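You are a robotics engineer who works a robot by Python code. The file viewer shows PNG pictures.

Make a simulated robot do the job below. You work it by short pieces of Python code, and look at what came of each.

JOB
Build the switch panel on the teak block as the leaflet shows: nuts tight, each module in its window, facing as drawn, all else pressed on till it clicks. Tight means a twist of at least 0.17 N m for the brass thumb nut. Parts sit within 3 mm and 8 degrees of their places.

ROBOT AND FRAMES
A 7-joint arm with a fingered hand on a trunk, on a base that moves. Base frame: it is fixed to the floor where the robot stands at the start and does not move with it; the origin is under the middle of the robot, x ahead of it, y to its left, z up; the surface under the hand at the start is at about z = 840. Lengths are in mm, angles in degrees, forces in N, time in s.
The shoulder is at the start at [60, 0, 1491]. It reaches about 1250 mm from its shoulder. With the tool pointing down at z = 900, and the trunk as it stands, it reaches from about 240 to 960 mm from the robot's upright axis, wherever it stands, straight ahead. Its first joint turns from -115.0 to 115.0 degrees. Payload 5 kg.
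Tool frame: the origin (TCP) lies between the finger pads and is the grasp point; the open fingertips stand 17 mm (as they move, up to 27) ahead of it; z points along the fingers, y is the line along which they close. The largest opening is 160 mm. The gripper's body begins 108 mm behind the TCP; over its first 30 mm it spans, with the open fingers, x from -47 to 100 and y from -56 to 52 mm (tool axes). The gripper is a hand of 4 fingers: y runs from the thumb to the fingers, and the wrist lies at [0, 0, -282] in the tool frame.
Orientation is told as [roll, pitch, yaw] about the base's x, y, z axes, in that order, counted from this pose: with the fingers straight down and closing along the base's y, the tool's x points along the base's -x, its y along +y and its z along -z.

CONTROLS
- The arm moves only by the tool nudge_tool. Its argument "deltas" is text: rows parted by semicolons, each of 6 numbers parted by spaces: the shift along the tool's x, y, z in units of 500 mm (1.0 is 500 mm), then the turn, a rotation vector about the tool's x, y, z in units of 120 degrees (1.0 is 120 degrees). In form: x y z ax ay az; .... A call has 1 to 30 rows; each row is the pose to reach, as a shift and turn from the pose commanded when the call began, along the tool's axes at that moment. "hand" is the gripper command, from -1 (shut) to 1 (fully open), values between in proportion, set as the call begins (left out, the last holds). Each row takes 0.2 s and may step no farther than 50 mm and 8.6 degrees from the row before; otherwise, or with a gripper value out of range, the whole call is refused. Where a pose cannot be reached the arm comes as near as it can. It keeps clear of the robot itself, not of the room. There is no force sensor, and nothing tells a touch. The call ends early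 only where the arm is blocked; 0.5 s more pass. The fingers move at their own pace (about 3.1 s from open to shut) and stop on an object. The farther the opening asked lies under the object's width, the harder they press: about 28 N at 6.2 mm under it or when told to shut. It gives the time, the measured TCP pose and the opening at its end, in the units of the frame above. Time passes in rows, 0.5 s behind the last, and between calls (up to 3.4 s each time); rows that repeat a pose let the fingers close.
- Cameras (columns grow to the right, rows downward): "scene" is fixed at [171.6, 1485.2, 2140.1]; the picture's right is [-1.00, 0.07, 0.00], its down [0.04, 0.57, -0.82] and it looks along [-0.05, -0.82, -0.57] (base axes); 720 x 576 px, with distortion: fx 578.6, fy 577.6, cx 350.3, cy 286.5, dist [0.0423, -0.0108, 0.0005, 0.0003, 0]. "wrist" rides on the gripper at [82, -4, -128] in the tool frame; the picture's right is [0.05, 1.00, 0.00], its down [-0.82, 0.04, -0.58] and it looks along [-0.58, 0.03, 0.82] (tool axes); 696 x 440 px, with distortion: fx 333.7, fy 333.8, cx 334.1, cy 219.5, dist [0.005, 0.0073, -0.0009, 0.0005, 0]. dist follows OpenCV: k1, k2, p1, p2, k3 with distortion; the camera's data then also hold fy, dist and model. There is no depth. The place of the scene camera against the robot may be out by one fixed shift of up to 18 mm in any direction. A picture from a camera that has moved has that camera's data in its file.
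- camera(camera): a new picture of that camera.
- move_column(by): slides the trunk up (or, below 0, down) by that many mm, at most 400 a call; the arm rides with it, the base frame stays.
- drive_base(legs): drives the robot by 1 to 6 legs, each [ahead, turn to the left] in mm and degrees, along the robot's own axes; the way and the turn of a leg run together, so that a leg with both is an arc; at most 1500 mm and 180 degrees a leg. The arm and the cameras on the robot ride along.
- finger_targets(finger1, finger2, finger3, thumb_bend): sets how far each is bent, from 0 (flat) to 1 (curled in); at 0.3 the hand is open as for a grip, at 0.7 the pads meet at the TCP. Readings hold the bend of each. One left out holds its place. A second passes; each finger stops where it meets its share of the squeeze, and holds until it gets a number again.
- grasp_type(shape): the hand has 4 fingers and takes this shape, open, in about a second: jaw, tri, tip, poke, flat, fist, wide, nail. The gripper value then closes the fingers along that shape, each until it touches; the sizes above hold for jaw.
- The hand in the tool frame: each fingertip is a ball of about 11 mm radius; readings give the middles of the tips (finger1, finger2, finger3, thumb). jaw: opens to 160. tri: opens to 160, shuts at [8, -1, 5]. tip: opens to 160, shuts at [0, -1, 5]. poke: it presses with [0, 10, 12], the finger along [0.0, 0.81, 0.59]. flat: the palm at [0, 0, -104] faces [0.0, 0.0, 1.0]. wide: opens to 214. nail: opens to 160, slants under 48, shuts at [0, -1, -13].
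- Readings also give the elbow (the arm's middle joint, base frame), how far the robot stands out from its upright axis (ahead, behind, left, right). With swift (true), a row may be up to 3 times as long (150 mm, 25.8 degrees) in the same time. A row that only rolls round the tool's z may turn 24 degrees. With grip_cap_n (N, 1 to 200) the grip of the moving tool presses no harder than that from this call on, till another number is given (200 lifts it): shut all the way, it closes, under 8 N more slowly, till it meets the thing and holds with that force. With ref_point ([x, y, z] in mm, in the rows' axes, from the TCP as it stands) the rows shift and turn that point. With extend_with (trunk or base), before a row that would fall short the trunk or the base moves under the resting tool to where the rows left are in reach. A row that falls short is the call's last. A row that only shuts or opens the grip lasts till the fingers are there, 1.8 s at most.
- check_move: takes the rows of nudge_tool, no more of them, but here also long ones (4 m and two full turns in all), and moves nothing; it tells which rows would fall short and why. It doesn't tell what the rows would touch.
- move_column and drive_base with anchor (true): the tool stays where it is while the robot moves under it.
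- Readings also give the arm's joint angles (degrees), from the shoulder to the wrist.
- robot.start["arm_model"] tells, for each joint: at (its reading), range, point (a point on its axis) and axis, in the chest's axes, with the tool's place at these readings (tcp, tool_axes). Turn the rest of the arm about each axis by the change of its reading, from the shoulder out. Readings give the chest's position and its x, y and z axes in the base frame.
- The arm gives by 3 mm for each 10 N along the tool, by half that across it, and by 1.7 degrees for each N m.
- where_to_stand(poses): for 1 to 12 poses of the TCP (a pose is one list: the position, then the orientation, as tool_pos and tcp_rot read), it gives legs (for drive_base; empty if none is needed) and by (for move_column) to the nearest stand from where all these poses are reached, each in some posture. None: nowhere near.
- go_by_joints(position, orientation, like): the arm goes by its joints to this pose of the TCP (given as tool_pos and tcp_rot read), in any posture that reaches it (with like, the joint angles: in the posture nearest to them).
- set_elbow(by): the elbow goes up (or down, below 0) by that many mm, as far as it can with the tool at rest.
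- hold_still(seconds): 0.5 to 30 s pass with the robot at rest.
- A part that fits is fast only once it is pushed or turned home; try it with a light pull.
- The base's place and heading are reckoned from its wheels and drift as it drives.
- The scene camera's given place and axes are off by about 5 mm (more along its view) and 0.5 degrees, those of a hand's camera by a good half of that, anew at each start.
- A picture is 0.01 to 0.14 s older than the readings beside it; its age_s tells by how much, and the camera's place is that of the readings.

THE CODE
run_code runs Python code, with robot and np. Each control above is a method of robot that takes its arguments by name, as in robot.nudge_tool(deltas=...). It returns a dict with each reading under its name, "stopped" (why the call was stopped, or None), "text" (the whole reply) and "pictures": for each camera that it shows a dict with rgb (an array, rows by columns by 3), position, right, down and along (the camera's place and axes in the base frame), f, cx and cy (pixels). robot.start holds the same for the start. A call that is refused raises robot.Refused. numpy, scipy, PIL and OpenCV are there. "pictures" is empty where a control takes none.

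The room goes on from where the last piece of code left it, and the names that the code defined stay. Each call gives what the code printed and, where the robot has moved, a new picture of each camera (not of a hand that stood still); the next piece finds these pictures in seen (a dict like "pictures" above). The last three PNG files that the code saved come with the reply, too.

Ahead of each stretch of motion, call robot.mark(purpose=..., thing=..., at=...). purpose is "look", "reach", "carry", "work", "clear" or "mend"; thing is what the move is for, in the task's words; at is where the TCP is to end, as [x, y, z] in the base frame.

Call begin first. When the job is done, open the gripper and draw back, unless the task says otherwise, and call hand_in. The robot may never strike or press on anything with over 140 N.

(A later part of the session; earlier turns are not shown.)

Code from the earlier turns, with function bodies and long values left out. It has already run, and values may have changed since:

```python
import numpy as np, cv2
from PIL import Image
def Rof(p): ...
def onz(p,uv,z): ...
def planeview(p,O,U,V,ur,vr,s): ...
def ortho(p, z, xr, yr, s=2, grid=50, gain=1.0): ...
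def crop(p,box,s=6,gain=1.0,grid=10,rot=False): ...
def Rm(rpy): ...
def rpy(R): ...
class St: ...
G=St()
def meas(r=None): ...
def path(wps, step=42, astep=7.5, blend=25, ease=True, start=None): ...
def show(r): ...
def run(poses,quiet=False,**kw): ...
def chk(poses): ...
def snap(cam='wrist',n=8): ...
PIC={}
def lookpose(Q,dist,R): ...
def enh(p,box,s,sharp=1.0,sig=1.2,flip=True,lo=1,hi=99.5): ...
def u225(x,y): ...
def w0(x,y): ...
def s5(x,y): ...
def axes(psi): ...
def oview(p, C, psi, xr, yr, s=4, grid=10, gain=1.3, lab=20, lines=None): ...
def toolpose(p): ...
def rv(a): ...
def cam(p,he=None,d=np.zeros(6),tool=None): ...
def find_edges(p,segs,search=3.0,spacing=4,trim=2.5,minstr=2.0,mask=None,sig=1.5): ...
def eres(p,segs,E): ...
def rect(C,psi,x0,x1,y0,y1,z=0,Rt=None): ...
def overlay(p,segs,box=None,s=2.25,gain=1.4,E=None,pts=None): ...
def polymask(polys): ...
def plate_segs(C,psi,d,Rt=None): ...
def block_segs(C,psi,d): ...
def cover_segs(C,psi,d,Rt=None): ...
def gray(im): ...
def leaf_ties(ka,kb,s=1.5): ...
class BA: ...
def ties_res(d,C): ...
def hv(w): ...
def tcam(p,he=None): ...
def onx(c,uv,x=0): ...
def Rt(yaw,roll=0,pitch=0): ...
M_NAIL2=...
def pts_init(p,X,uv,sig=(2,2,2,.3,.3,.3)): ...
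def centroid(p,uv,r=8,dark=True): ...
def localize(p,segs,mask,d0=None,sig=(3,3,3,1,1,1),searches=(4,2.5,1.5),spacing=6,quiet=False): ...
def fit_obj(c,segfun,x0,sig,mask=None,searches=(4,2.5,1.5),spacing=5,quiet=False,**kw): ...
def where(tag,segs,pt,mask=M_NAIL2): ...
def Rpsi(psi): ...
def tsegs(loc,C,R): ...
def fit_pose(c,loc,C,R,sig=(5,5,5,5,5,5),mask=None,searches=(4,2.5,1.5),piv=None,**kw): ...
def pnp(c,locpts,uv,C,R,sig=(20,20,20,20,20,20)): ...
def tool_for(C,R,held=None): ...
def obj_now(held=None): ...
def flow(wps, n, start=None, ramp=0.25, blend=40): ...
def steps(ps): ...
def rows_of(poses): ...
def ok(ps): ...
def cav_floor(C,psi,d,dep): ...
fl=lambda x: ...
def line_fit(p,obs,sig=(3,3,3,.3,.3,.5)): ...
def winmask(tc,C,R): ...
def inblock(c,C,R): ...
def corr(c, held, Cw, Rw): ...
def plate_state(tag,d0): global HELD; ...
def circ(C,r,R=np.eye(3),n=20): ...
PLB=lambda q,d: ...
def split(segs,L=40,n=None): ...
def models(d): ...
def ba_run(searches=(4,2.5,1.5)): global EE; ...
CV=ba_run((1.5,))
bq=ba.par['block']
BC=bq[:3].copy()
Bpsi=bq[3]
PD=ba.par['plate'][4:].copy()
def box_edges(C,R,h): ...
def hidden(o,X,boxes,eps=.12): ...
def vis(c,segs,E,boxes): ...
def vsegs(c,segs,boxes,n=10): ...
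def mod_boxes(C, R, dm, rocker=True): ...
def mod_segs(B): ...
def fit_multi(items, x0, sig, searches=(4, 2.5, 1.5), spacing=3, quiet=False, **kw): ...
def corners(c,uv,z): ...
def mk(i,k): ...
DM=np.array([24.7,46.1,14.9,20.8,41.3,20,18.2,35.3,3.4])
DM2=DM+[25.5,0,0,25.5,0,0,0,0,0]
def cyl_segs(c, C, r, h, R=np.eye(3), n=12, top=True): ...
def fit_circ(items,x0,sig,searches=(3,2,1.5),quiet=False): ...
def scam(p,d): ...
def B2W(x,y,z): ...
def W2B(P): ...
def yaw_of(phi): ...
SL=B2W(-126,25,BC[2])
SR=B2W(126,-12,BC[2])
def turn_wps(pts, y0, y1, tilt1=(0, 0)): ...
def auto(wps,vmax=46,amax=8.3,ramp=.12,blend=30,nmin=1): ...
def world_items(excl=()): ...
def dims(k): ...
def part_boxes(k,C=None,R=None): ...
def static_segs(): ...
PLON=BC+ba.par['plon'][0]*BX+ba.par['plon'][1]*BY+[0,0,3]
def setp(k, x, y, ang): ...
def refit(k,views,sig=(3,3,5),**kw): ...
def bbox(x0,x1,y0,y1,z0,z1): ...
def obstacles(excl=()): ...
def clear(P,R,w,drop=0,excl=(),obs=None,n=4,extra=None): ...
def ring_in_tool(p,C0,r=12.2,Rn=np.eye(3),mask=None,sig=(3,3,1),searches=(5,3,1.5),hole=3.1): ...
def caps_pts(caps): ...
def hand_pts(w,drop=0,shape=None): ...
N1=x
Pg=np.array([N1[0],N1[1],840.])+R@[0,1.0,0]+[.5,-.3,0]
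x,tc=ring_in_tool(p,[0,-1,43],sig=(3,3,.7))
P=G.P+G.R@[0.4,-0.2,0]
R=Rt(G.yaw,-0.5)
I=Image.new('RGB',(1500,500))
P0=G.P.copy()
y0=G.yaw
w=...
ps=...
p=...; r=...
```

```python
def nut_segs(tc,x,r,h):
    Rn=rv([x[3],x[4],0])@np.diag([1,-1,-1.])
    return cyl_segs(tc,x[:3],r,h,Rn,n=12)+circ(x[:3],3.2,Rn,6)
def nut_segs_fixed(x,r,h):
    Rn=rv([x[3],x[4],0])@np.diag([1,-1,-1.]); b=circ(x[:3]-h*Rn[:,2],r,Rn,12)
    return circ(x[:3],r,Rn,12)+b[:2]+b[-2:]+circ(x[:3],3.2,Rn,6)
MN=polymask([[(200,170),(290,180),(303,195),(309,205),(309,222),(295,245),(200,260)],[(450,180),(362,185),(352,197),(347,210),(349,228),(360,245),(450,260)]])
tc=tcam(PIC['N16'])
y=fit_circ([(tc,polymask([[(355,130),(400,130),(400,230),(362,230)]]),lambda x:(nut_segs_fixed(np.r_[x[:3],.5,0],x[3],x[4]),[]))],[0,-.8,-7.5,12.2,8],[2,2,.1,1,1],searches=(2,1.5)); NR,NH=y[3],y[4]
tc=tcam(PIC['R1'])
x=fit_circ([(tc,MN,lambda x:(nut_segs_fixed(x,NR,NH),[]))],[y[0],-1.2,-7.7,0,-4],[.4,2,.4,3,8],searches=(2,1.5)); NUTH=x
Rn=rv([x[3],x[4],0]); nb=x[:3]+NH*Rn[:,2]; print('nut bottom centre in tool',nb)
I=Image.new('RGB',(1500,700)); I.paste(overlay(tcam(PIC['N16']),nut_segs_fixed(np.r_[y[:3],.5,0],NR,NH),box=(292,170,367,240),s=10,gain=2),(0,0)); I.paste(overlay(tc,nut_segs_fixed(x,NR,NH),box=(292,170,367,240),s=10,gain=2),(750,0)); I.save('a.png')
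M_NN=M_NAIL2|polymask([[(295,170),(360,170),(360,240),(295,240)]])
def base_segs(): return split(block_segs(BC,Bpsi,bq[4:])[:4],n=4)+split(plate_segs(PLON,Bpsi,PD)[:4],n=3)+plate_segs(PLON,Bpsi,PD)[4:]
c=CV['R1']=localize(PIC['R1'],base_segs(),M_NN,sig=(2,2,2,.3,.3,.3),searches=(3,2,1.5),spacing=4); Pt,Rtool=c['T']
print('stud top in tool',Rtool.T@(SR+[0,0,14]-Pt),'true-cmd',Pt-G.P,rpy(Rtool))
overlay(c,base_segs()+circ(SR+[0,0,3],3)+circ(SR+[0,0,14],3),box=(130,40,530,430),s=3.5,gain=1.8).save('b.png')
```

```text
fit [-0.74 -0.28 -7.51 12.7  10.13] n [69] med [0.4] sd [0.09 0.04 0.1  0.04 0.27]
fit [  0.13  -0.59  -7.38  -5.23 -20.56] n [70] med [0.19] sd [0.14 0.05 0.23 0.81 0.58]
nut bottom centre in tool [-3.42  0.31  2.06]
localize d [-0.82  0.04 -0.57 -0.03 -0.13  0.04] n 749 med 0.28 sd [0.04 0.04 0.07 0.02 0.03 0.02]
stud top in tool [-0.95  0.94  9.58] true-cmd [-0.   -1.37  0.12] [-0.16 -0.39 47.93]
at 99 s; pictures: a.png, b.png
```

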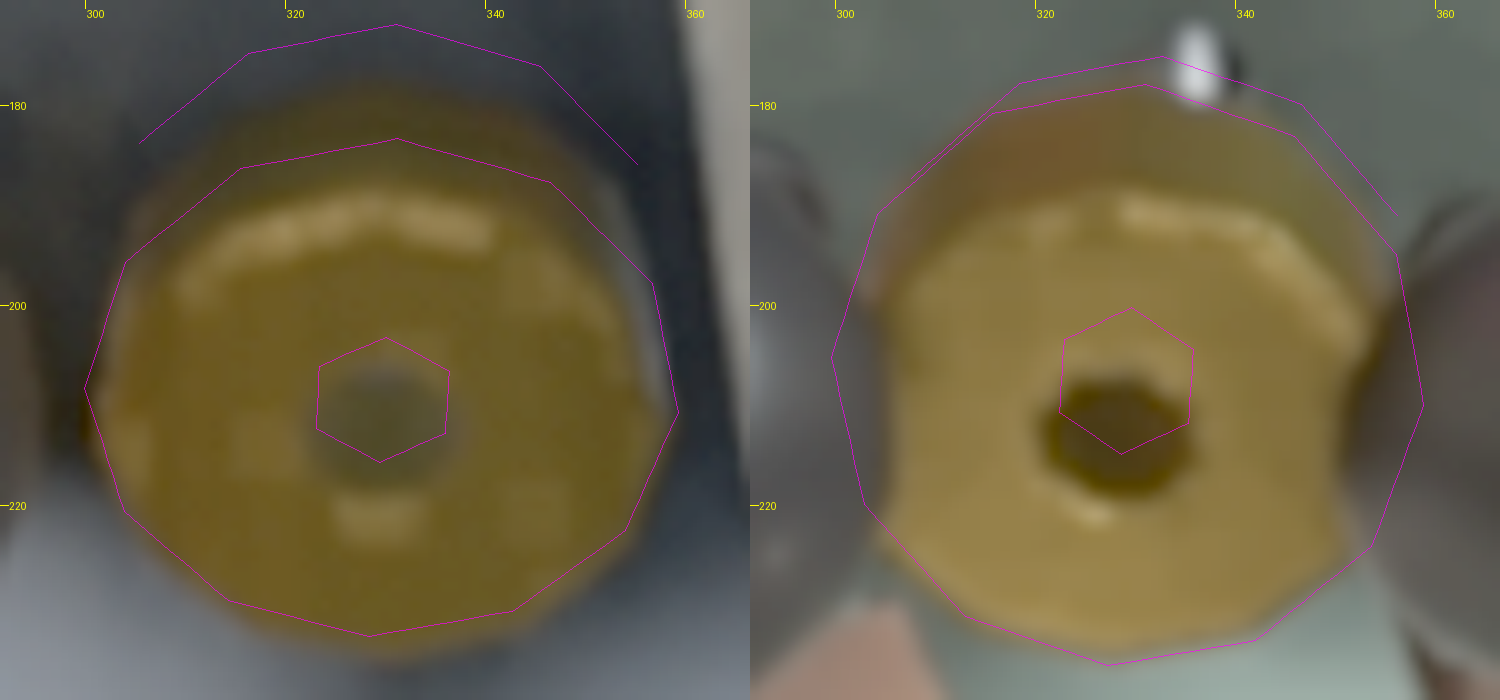

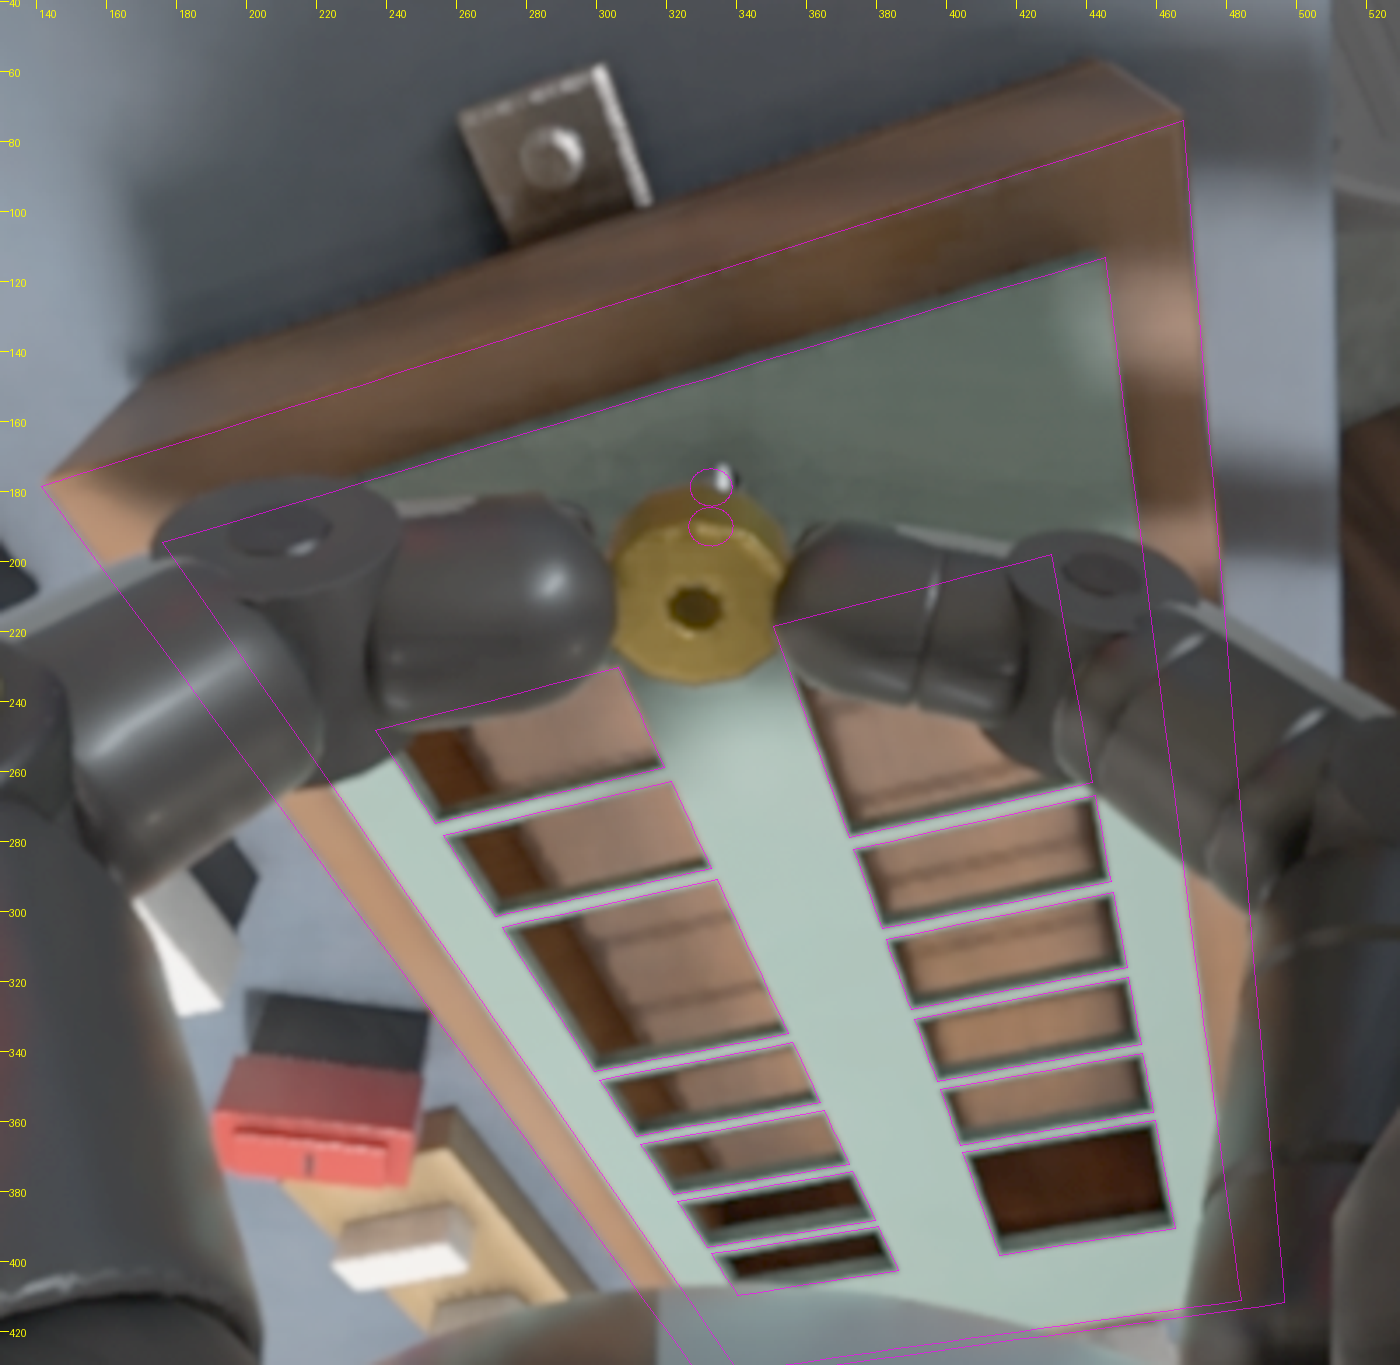

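```python
tc=tcam(PIC['N16']); print(onz(tc,[(329.2,212.2),(330,189),(328.3,235.3),(301,210),(357.5,213)],-7.5),onz(tc,(330.5,177.8),0.5))
tc=tcam(PIC['R1']); h=onz(tc,[(328,213),(329,188.7),(327,235)],-7.5); print(h,onz(tc,(329.5,177.5),0.5))
nutc=np.array([(h[0,0]+(h[1,0]+h[2,0])/2)/2,h[0,1],0.5]); stud=np.array([-.6,1.05,9.6])
dl=stud-nutc; print(dl)
P=G.P+G.R@[dl[0],dl[1],0]; R=G.R
r=run([(P+[0,0,-dz],R) for dz in (3,6,8.5,10.5,12)]); print(r['fingertips'])
def look_stud(tag,S,mask=None,d0=None):
    p=PIC[tag]=snap('wrist',16); c0=cam(p)
    d0=np.r_[p['cmd'][0]-c0['T'][0]+G.off,0,0,0] if d0 is None else d0
    c=CV[tag]=localize(p,base_segs(),M_NN if mask is None else mask,d0=d0,sig=(2,2,2,.3,.3,.3),searches=(3,2,1.5),spacing=4,quiet=True); Pt,Rtool=c['T']
    print(tag,'stud top in tool',Rtool.T@(S+[0,0,14]-Pt),'true-cmd',Pt-G.P,'med %.2f'%np.median(np.abs(eres(c,base_segs(),c['E']))))
    return c
G.off=np.array([0,-1.3,.1])
c=look_stud('R2',SR)
I=Image.new('RGB',(1500,700)); I.paste(crop(PIC['R1'],(292,170,367,240),10,gain=2),(0,0)); I.paste(overlay(c,circ(SR+[0,0,14],3),box=(292,170,367,240),s=10,gain=2),(750,0)); I.save('a.png')
```

```text
[[ -2.12  -0.46  -7.5 ]
 [  9.33  -0.67  -7.5 ]
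 [-14.68  -0.27  -7.5 ]
 [ -1.64 -12.57  -7.5 ]
 [ -1.89  11.74  -7.5 ]] [10.25 -0.56  0.5 ]
[[ -2.57  -0.96  -7.5 ]
 [  9.45  -1.09  -7.5 ]
 [-14.54  -0.87  -7.5 ]] [10.38 -1.    0.5 ]
[1.96 2.01 9.1 ]
t=100.0 pos [440.4, -177.5, 889.9] rot [0.0, -0.4, 48.2] w 136.9 err [ 1.   0.3 -1.1] aerr [ 0.3 -0.3  0.2] stopped None
[[30.3, 124.6, -14.9], [0.3, 17.9, -12.6], [-30.0, 120.6, -9.4], [0.1, -23.2, -15.1]]
R2 stud top in tool [-1.73 -1.33 -3.44] true-cmd [ 0.68 -0.28 -0.91] med 0.32
at 100 s; pictures: scene, wrist, a.png
```

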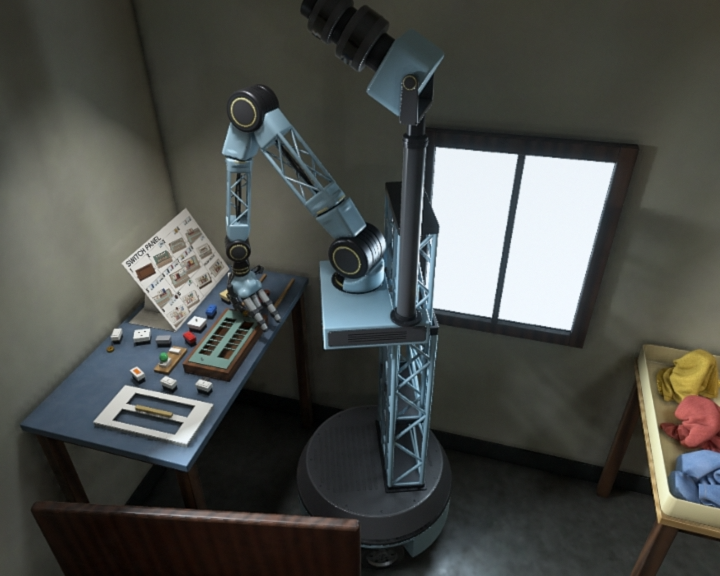

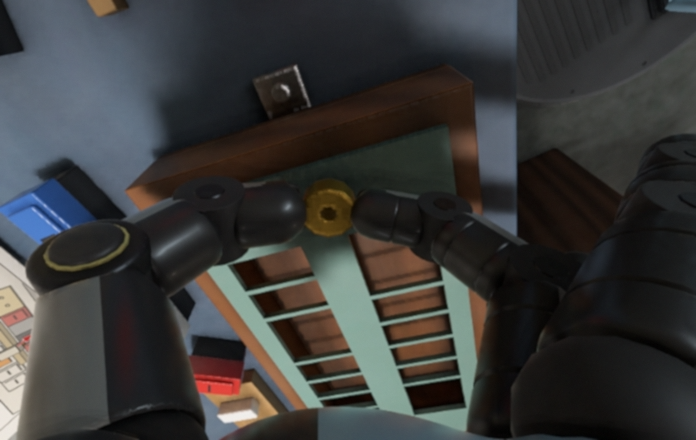

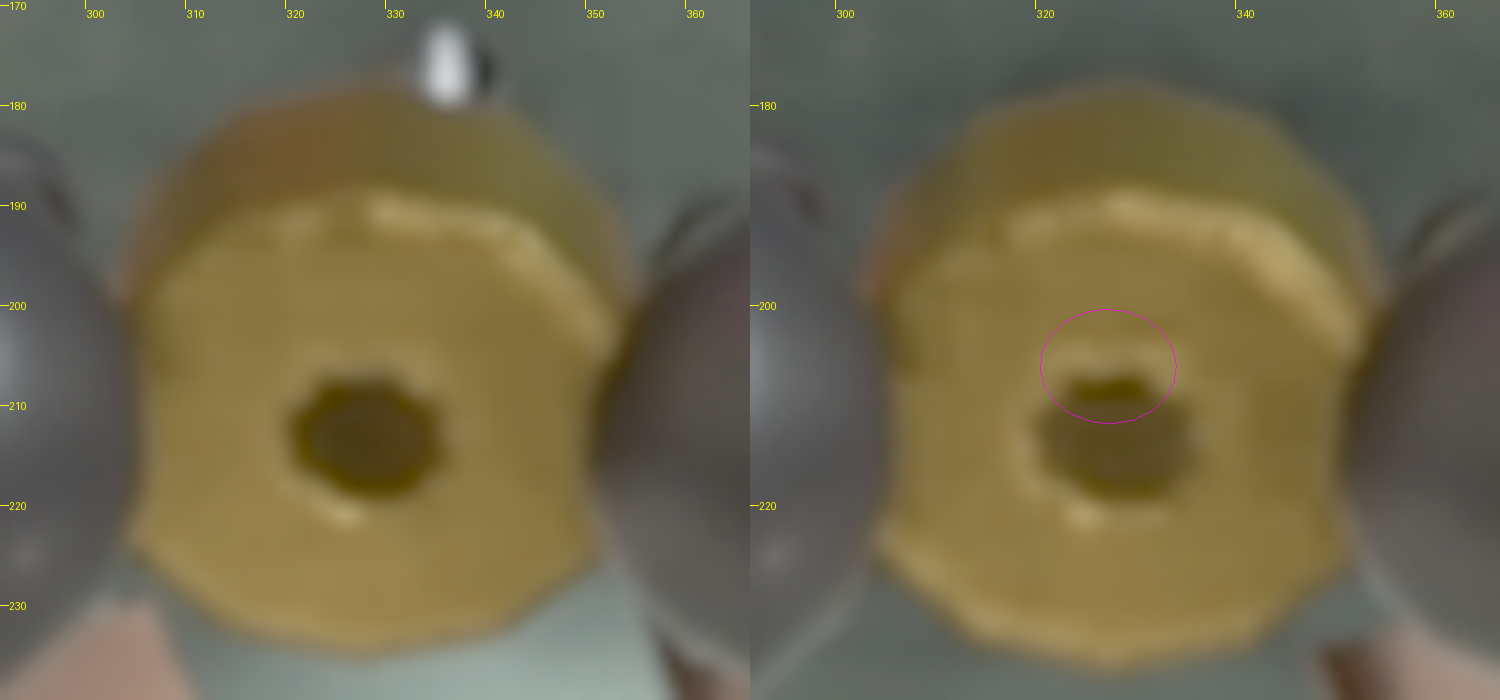

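```python
P=G.P.copy()
r=run([(P+[0,0,-dz],R) for dz in (1.5,3)]); print(r['fingertips'])
G.off=np.array([.6,-.3,0.])
c=look_stud('R3',SR)
I=Image.new('RGB',(1500,700)); I.paste(crop(PIC['R2'],(292,170,367,240),10,gain=2),(0,0)); I.paste(overlay(c,circ(SR+[0,0,14],3),box=(292,170,367,240),s=10,gain=2),(750,0)); I.save('a.png')
```

```text
t=100.7 pos [441.5, -177.1, 886.8] rot [0.0, -0.3, 48.2] w 136.8 err [ 2.1  0.7 -1.2] aerr [ 0.2 -0.2  0.2] stopped None
[[30.3, 124.6, -14.9], [0.3, 17.9, -12.6], [-30.0, 120.6, -9.4], [0.1, -23.2, -15.1]]
R3 stud top in tool [-1.38 -1.24 -6.67] true-cmd [ 1.   -0.08 -1.14] med 0.33
at 101 s; pictures: scene, wrist, a.png
```

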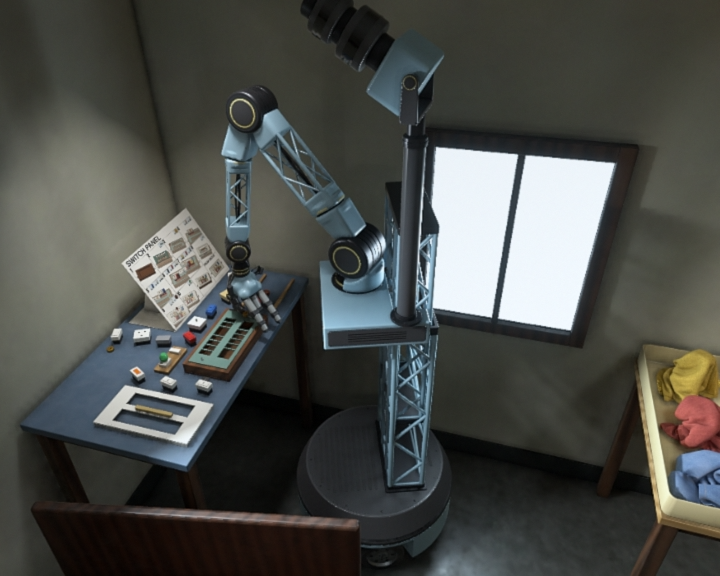

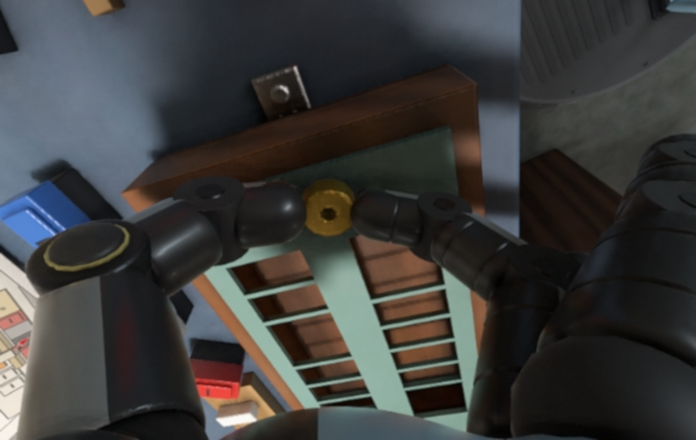

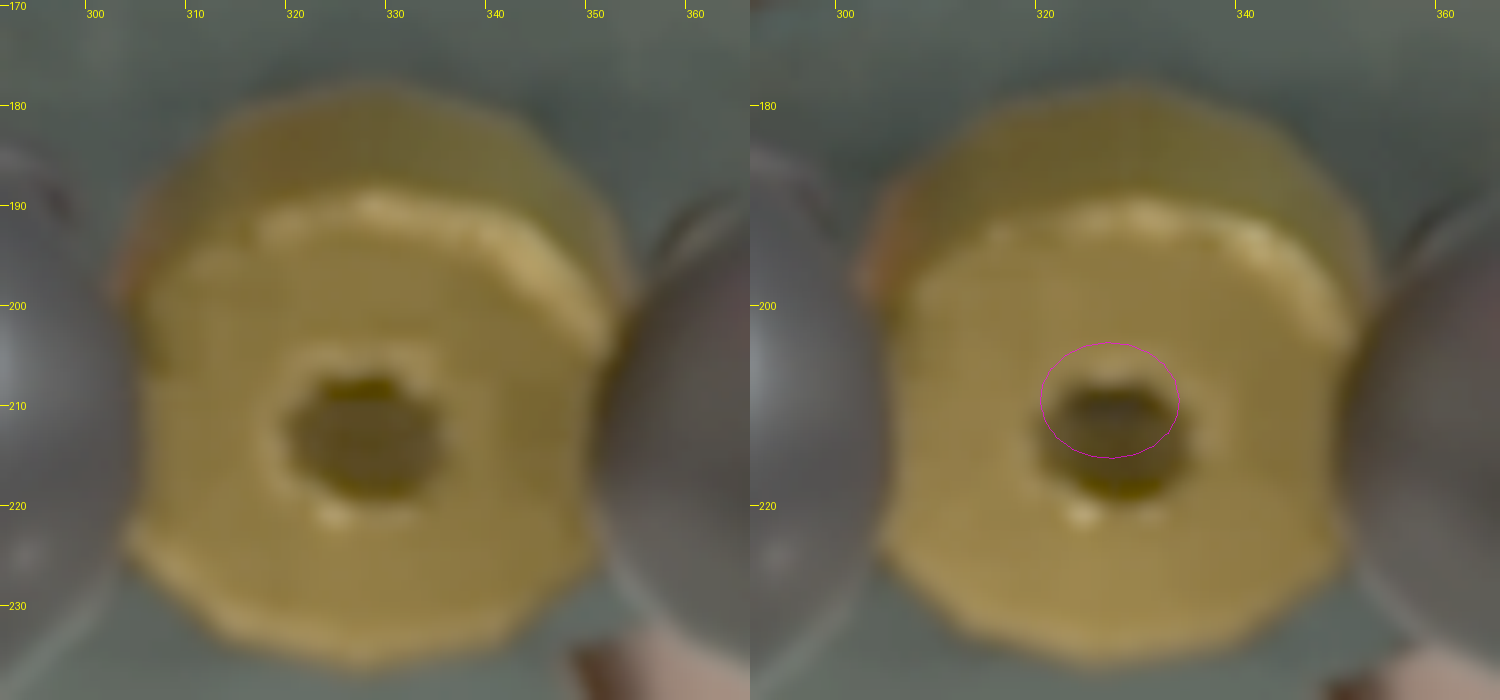

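```python
P=G.P+G.R@[0.4,0,0]
r=run([(P+[0,0,-dz],R) for dz in (1.5,3)]); print(r['fingertips'])
G.off=np.array([.8,-.2,0.])
c=look_stud('R4',SR)
I=Image.new('RGB',(1500,700)); I.paste(crop(PIC['R3'],(292,170,367,240),10,gain=2),(0,0)); I.paste(overlay(c,circ(SR+[0,0,14],3),box=(292,170,367,240),s=10,gain=2),(750,0)); I.save('a.png')
```

```text
t=101.2 pos [440.3, -178.7, 885.7] rot [-0.1, -0.4, 48.2] w 136.0 err [ 1.2 -0.7  0.7] aerr [ 0.2 -0.3  0.2] stopped None
[[30.3, 124.6, -14.9], [-0.6, 18.1, -12.4], [-30.0, 120.6, -9.4], [0.1, -23.2, -15.1]]
R4 stud top in tool [-1.54 -0.99 -7.97] true-cmd [ 1.36 -0.07  0.56] med 0.32
at 101 s; pictures: scene, wrist, a.png
```

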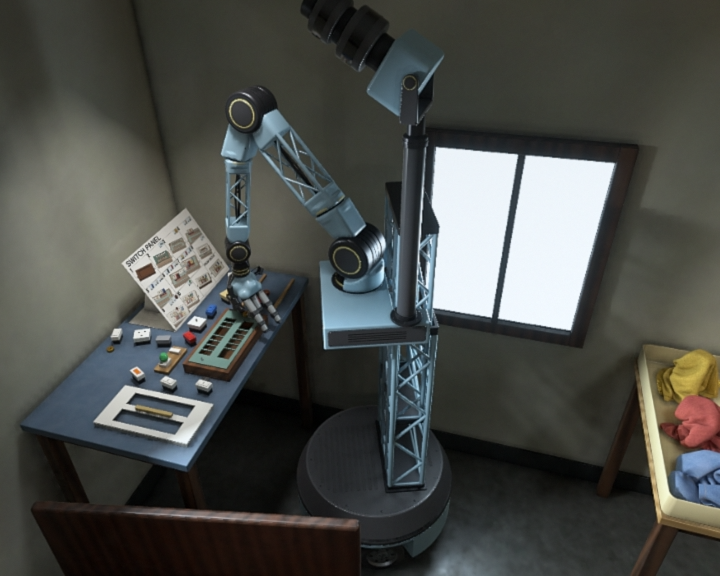

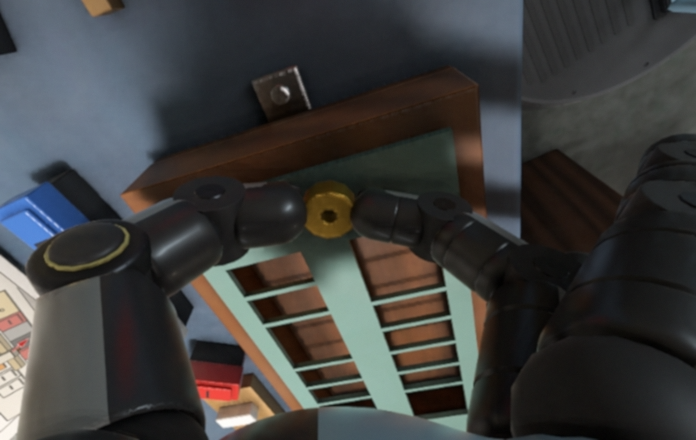

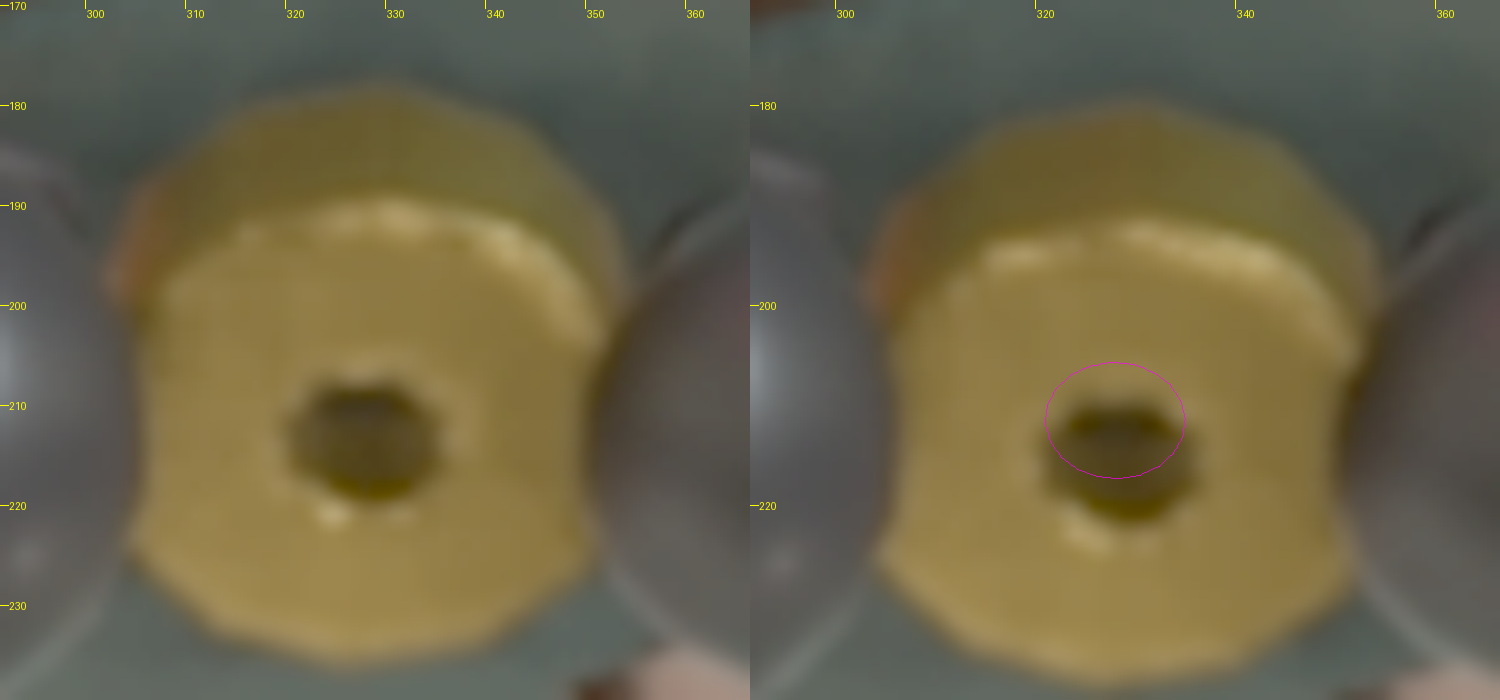

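```python
def roll(ang,dz=0,ref=(0,0,0),step=23.5,pre=0,**kw):
    # turn about the tool's z through ref; ang>0 is clockwise from above; dz>0 sinks
    n=int(np.ceil(abs(ang)/step+.6)); w=np.ones(n)
    if n>2: w[0]=w[-1]=.7
    f=np.r_[np.zeros(pre),np.cumsum(w)/w.sum()]; ref=np.array(ref,float)
    rows='; '.join('0 0 %.6f 0 0 %.6f'%(dz*a/500,ang*a/120) for a in f)
    if np.any(ref): kw['ref_point']=[float(v) for v in ref]
    r=robot.nudge_tool(deltas=rows,**kw); G.last=r
    R2=G.R@rv([0,0,ang]); G.P=G.P+G.R@(ref+[0,0,dz])-R2@ref; G.R=R2; G.yaw-=ang
    G.log.append((G.P.copy(),G.R.copy(),{k:v for k,v in r.items() if k!='pictures'}))
    if r['stopped']: print(r['text']); G.P,G.R=meas(r)
    show(r); return r
robot.mark(purpose='work',thing='brass thumb nut',at=[float(v) for v in G.P])
try: r=roll(330,0.6,ref=(-1.5,-1.0,0))
except robot.Refused as e:
    print('refused',e); r=roll(330,0,ref=(-1.5,-1.0,0))
print(r['text'])
c=look_stud('R5',SR)
I=Image.new('RGB',(1500,700)); I.paste(crop(PIC['R4'],(292,170,367,240),10,gain=2),(0,0)); I.paste(overlay(c,circ(SR+[0,0,14],3),box=(292,170,367,240),s=10,gain=2),(750,0)); I.save('a.png')
```

```text
t=104.7 pos [439.9, -178.4, 884.6] rot [-0.3, 0.0, 77.5] w 136.7 err [0.3 0.5 0.2] aerr [-0.1 -0.3 -0.5] stopped None
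clock: 104.7
tool_pos: [439.9, -178.4, 884.6]
tcp_rot: [-0.3, 0.0, 77.5]
gripper_width: 136.7
shape: fingers
bend: [0.01, 0.72, 0.02, 0.55]
fingertips: [[30.3, 124.6, -14.9], [-0.6, 18.1, -12.4], [-30.2, 122.9, -12.8], [0.1, -23.2, -15.1]]
joint angles: [-9.2, 44.0, -38.2, 138.1, 80.9, 25.9, 92.4]
elbow: [430.2, 35.2, 1574.9]
joints allow a turn about the tool's z of: [80.0, -360.0]
trunk travel left (down, up): [-596.0, 394.0]
robot x, y, heading: [-1.0, -0.3, 0.3]
stands out: [531.0, 310.0, 350.0, 350.0]
chest position: [0.3, 0.5, 1241.5]
chest axes: [[1.0, 0.0, -0.0003], [0.0, 1.0, -0.0002], [0.0003, 0.0002, 1.0]]
R5 stud top in tool [-1.34 -1.2  -9.81] true-cmd [ 1.19  0.16 -0.67] med 0.23
at 105 s; pictures: scene, wrist, a.png
```

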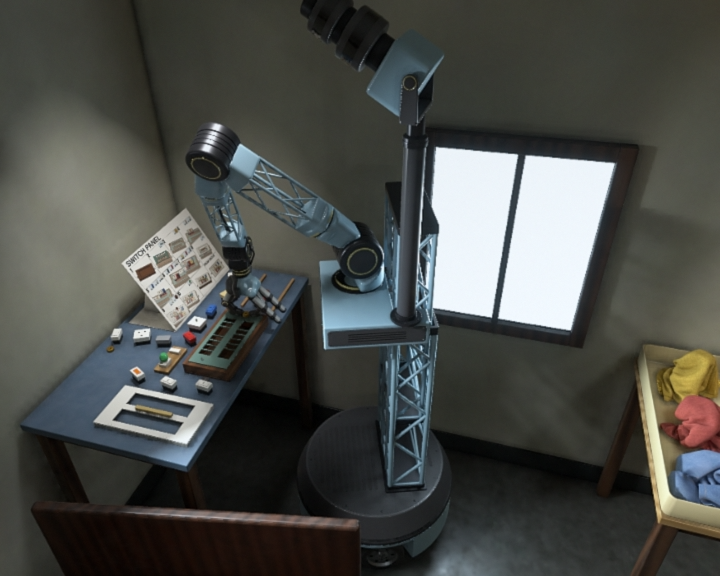

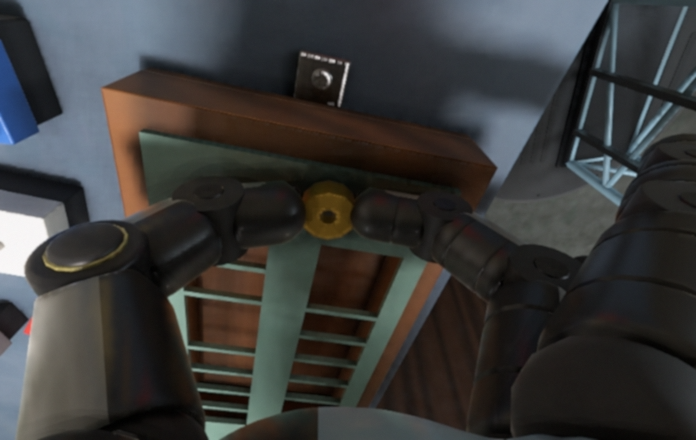

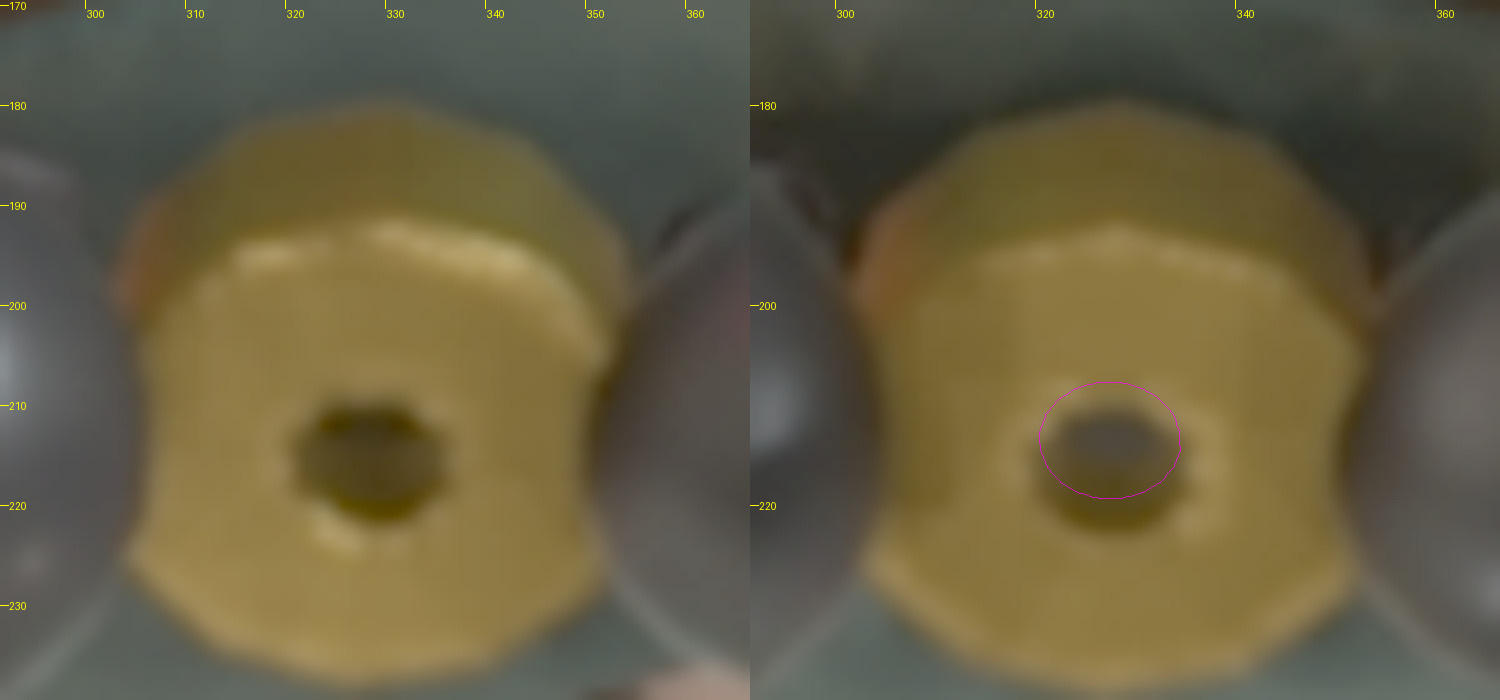

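```python
import inspect
from PIL import Image
p=snap('wrist',6); s=snap('scene',4)
print(type(p), p.keys())
Image.fromarray(np.clip(p['rgb'],0,255).astype(np.uint8)).resize((1392,880),Image.BICUBIC).save('w.png')
Image.fromarray(np.clip(s['rgb'],0,255).astype(np.uint8)).resize((1440,1152),Image.BICUBIC).save('s.png')
```

```text
<class 'dict'> dict_keys(['position', 'right', 'down', 'along', 'f', 'cx', 'cy', 'fy', 'dist', 'model', 'age_s', 'rgb', 'rgbf', 'tool', 'cmd', 'tips', 'joints'])
at 105 s; pictures: w.png, s.png
```

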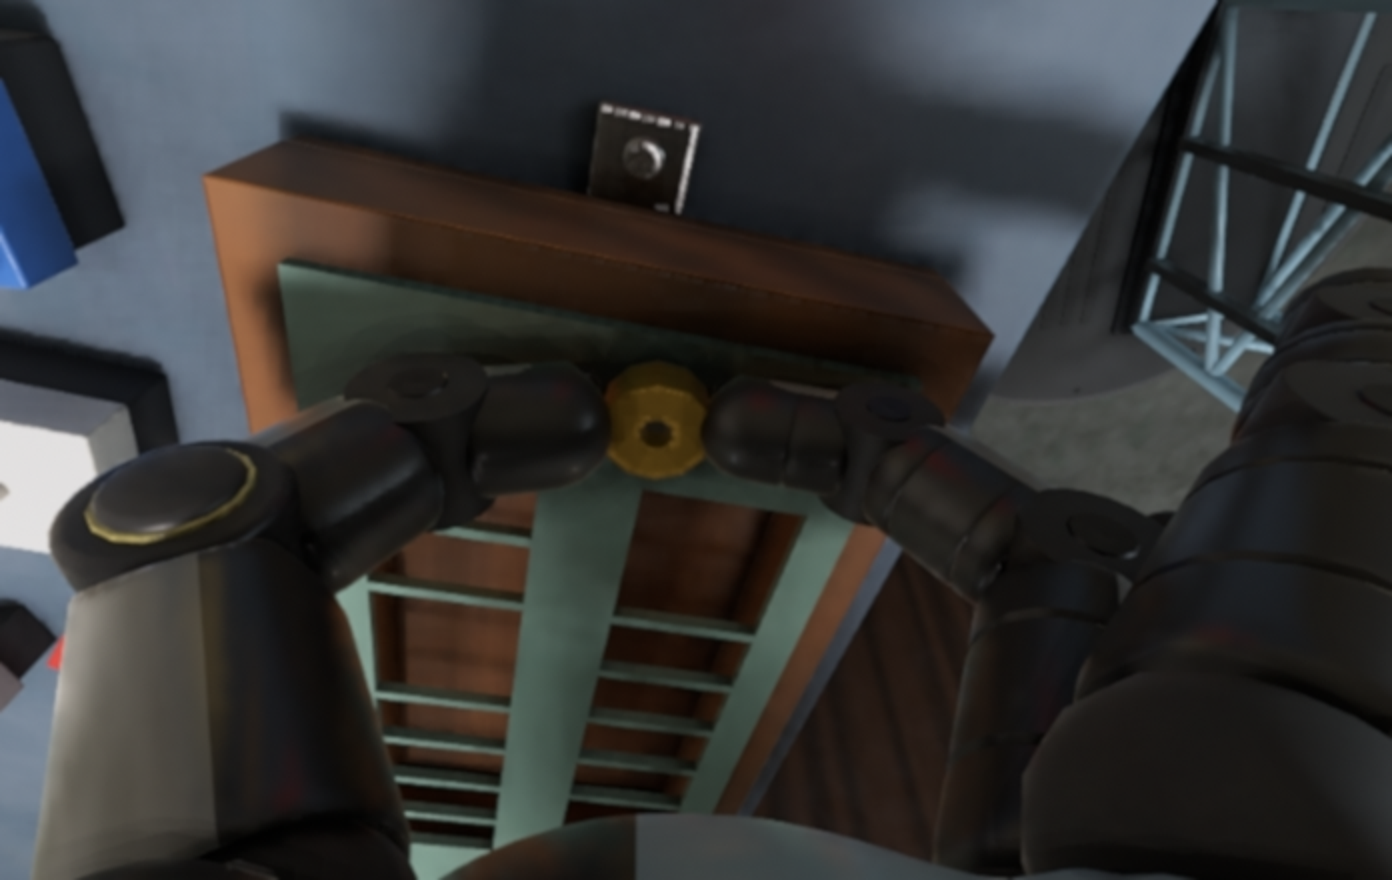

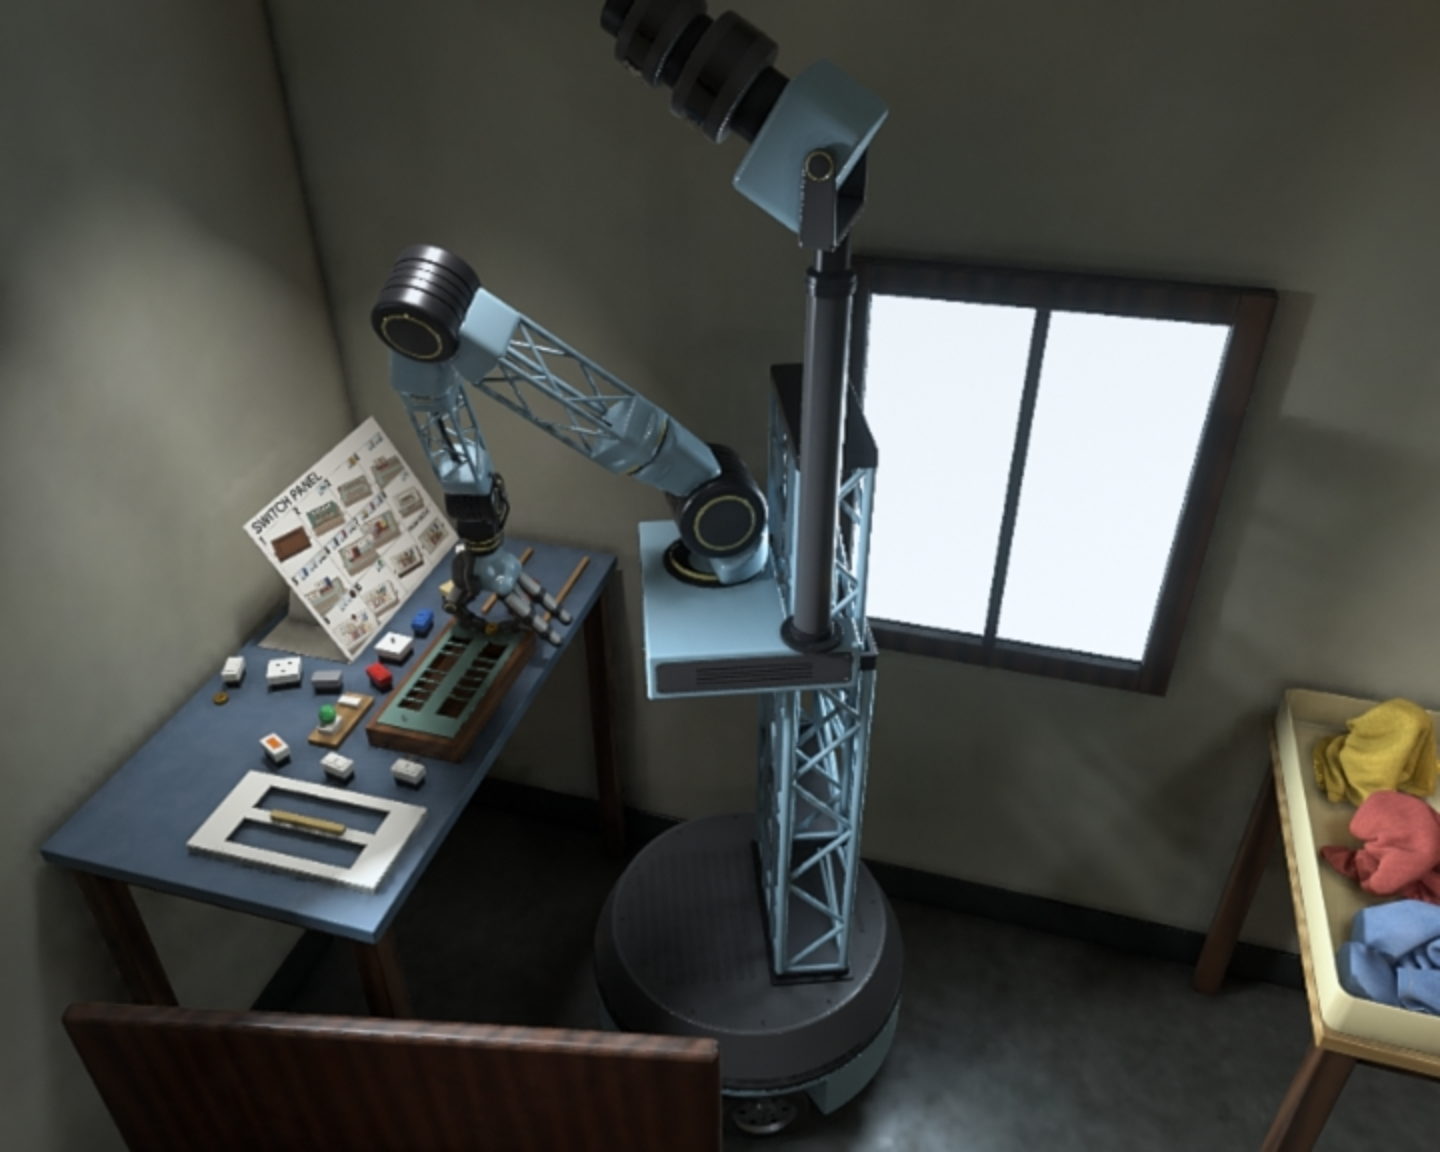

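```python
print(SL,SR,DM,DM2,PD,bq)
for P,R,r in G.log[-14:]:
    print(np.round(P,1),np.round(rpy(R),1),r['clock'],r['shape'],r['gripper_width'],r.get('bend'),r['fingertips'])
```

```text
[567.16  44.29 879.55] [ 442.18 -177.64  879.55] [24.7 46.1 14.9 20.8 41.3 20.  18.2 35.3  3.4] [50.2 46.1 14.9 46.3 41.3 20.  18.2 35.3  3.4] [284.44 136.41  25.5    3.23  12.77  55.36] [498.6  -64.34 879.55 -21.03 308.41 161.33 215.23 121.78]
[712.8  97.9 855. ] [  1.5   0.  -59.5] 75.5 tip 30.3 [0.01, 0.63, 0.06, 0.62] [[29.3, 124.9, -14.9], [0.1, 25.5, 6.1], [-29.7, 117.8, -9.6], [0.3, -27.1, 3.4]]
[712.8  97.9 855. ] [  1.5   0.  -59.5] 77.8 tip 17.2 [0.14, 0.68, 0.16, 0.64] [[30.0, 110.2, -5.0], [0.3, 14.7, 6.0], [-30.6, 108.2, -2.8], [0.2, -24.3, 3.5]]
[731.5  86.5 856.3] [  1.5   0.  -48. ] 80.6 fingers 138.9 [0.02, 0.68, 0.0, 0.63] [[30.1, 124.9, -14.7], [0.4, 13.5, 6.2], [-29.9, 125.7, -15.8], [-0.5, -25.6, 3.9]]
[731.5  86.5 856.3] [  1.5   0.  -48. ] 81.9 tip 24.7 [0.02, 0.67, 0.0, 0.62] [[30.1, 124.9, -14.7], [0.3, 18.2, 6.2], [-29.9, 125.7, -15.8], [-0.3, -27.4, 2.6]]
[731.5  86.5 944.3] [  1.5   0.  -48. ] 83.6 tip 25.2 [0.01, 0.64, 0.01, 0.64] [[30.1, 124.9, -14.7], [-0.2, 23.3, 5.5], [-29.9, 125.4, -15.3], [0.1, -24.7, 4.0]]
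[729.1  83.5 890. ] [   0.    0. -151.] 88.0 nail 30.5 [0.06, 0.68, 0.02, 0.53] [[30.6, 118.4, -9.3], [0.4, 25.0, -12.0], [-29.7, 122.7, -13.7], [-0.2, -28.0, -13.2]]
[729.3  83.8 837.3] [   0.5    0.  -151. ] 89.5 nail 30.4 [0.01, 0.68, 0.01, 0.53] [[30.3, 125.5, -15.1], [0.4, 25.0, -12.0], [-29.7, 124.5, -15.2], [-0.2, -28.0, -13.2]]
[729.3  83.8 837.3] [   0.5    0.  -151. ] 90.8 nail 19.1 [0.08, 0.72, 0.07, 0.55] [[30.3, 118.2, -9.2], [0.3, 17.9, -12.6], [-30.2, 117.8, -8.8], [0.1, -23.2, -15.1]]
[729.3  83.8 853.3] [   0.5    0.  -151. ] 92.8 fingers 136.8 [0.01, 0.72, 0.07, 0.55] [[30.3, 124.6, -14.9], [0.3, 17.9, -12.6], [-29.3, 118.2, -9.1], [0.1, -23.2, -15.1]]
[ 442.2 -177.6  903. ] [ 0.  0. 48.] 98.6 fingers 136.8 [0.01, 0.72, 0.06, 0.55] [[30.3, 124.6, -14.9], [0.3, 17.9, -12.6], [-30.0, 120.6, -9.4], [0.1, -23.2, -15.1]]
[ 439.4 -177.8  891. ] [ 0.  0. 48.] 100.0 fingers 136.9 [0.01, 0.72, 0.06, 0.55] [[30.3, 124.6, -14.9], [0.3, 17.9, -12.6], [-30.0, 120.6, -9.4], [0.1, -23.2, -15.1]]
[ 439.4 -177.8  888. ] [ 0.  0. 48.] 100.7 fingers 136.8 [0.01, 0.72, 0.06, 0.55] [[30.3, 124.6, -14.9], [0.3, 17.9, -12.6], [-30.0, 120.6, -9.4], [0.1, -23.2, -15.1]]
[ 439.1 -178.   885. ] [ 0.  0. 48.] 101.2 fingers 136.0 [0.01, 0.72, 0.06, 0.55] [[30.3, 124.6, -14.9], [-0.6, 18.1, -12.4], [-30.0, 120.6, -9.4], [0.1, -23.2, -15.1]]
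[ 439.6 -178.9  884.4] [ 0.  0. 78.] 104.7 fingers 136.7 [0.01, 0.72, 0.02, 0.55] [[30.3, 124.6, -14.9], [-0.6, 18.1, -12.4], [-30.2, 122.9, -12.8], [0.1, -23.2, -15.1]]
at 105 s; pictures: none, as the robot has not moved
```

```python
print(list(PIC.keys()))
p=snap('wrist',24)
ks=list(PIC.keys())[-4:]
ims=[crop(PIC[k],(290,170,370,250),7,1.8) for k in ks[-3:]]+[crop(p,(290,170,370,250),7,1.8)]
W=Image.new('RGB',(1120,1120))
for i,I in enumerate(ims): W.paste(I,((i%2)*560,(i//2)*560))
W.save('a.png'); print(ks)
```

```text
['S0', 'W0', 'L1', 'L2', 'B1', 'B2', 'B3', 'P1', 'P2', 'P3', 'P4', 'P5', 'P6', 'P7', 'P8', 'P9', 'P10', 'P11', 'P12', 'P13', 'P14', 'P15', 'C1', 'C2', 'C3', 'C4', 'C5', 'C6', 'N0', 'N1', 'N2', 'N3', 'N4', 'N5', 'N6', 'N7', 'N8', 'N9', 'N10', 'N11', 'N12', 'N13', 'N14', 'N15', 'N16', 'N17', 'N18', 'R1', 'R2', 'R3', 'R4', 'R5']
['R2', 'R3', 'R4', 'R5']
at 105 s; pictures: a.png
```

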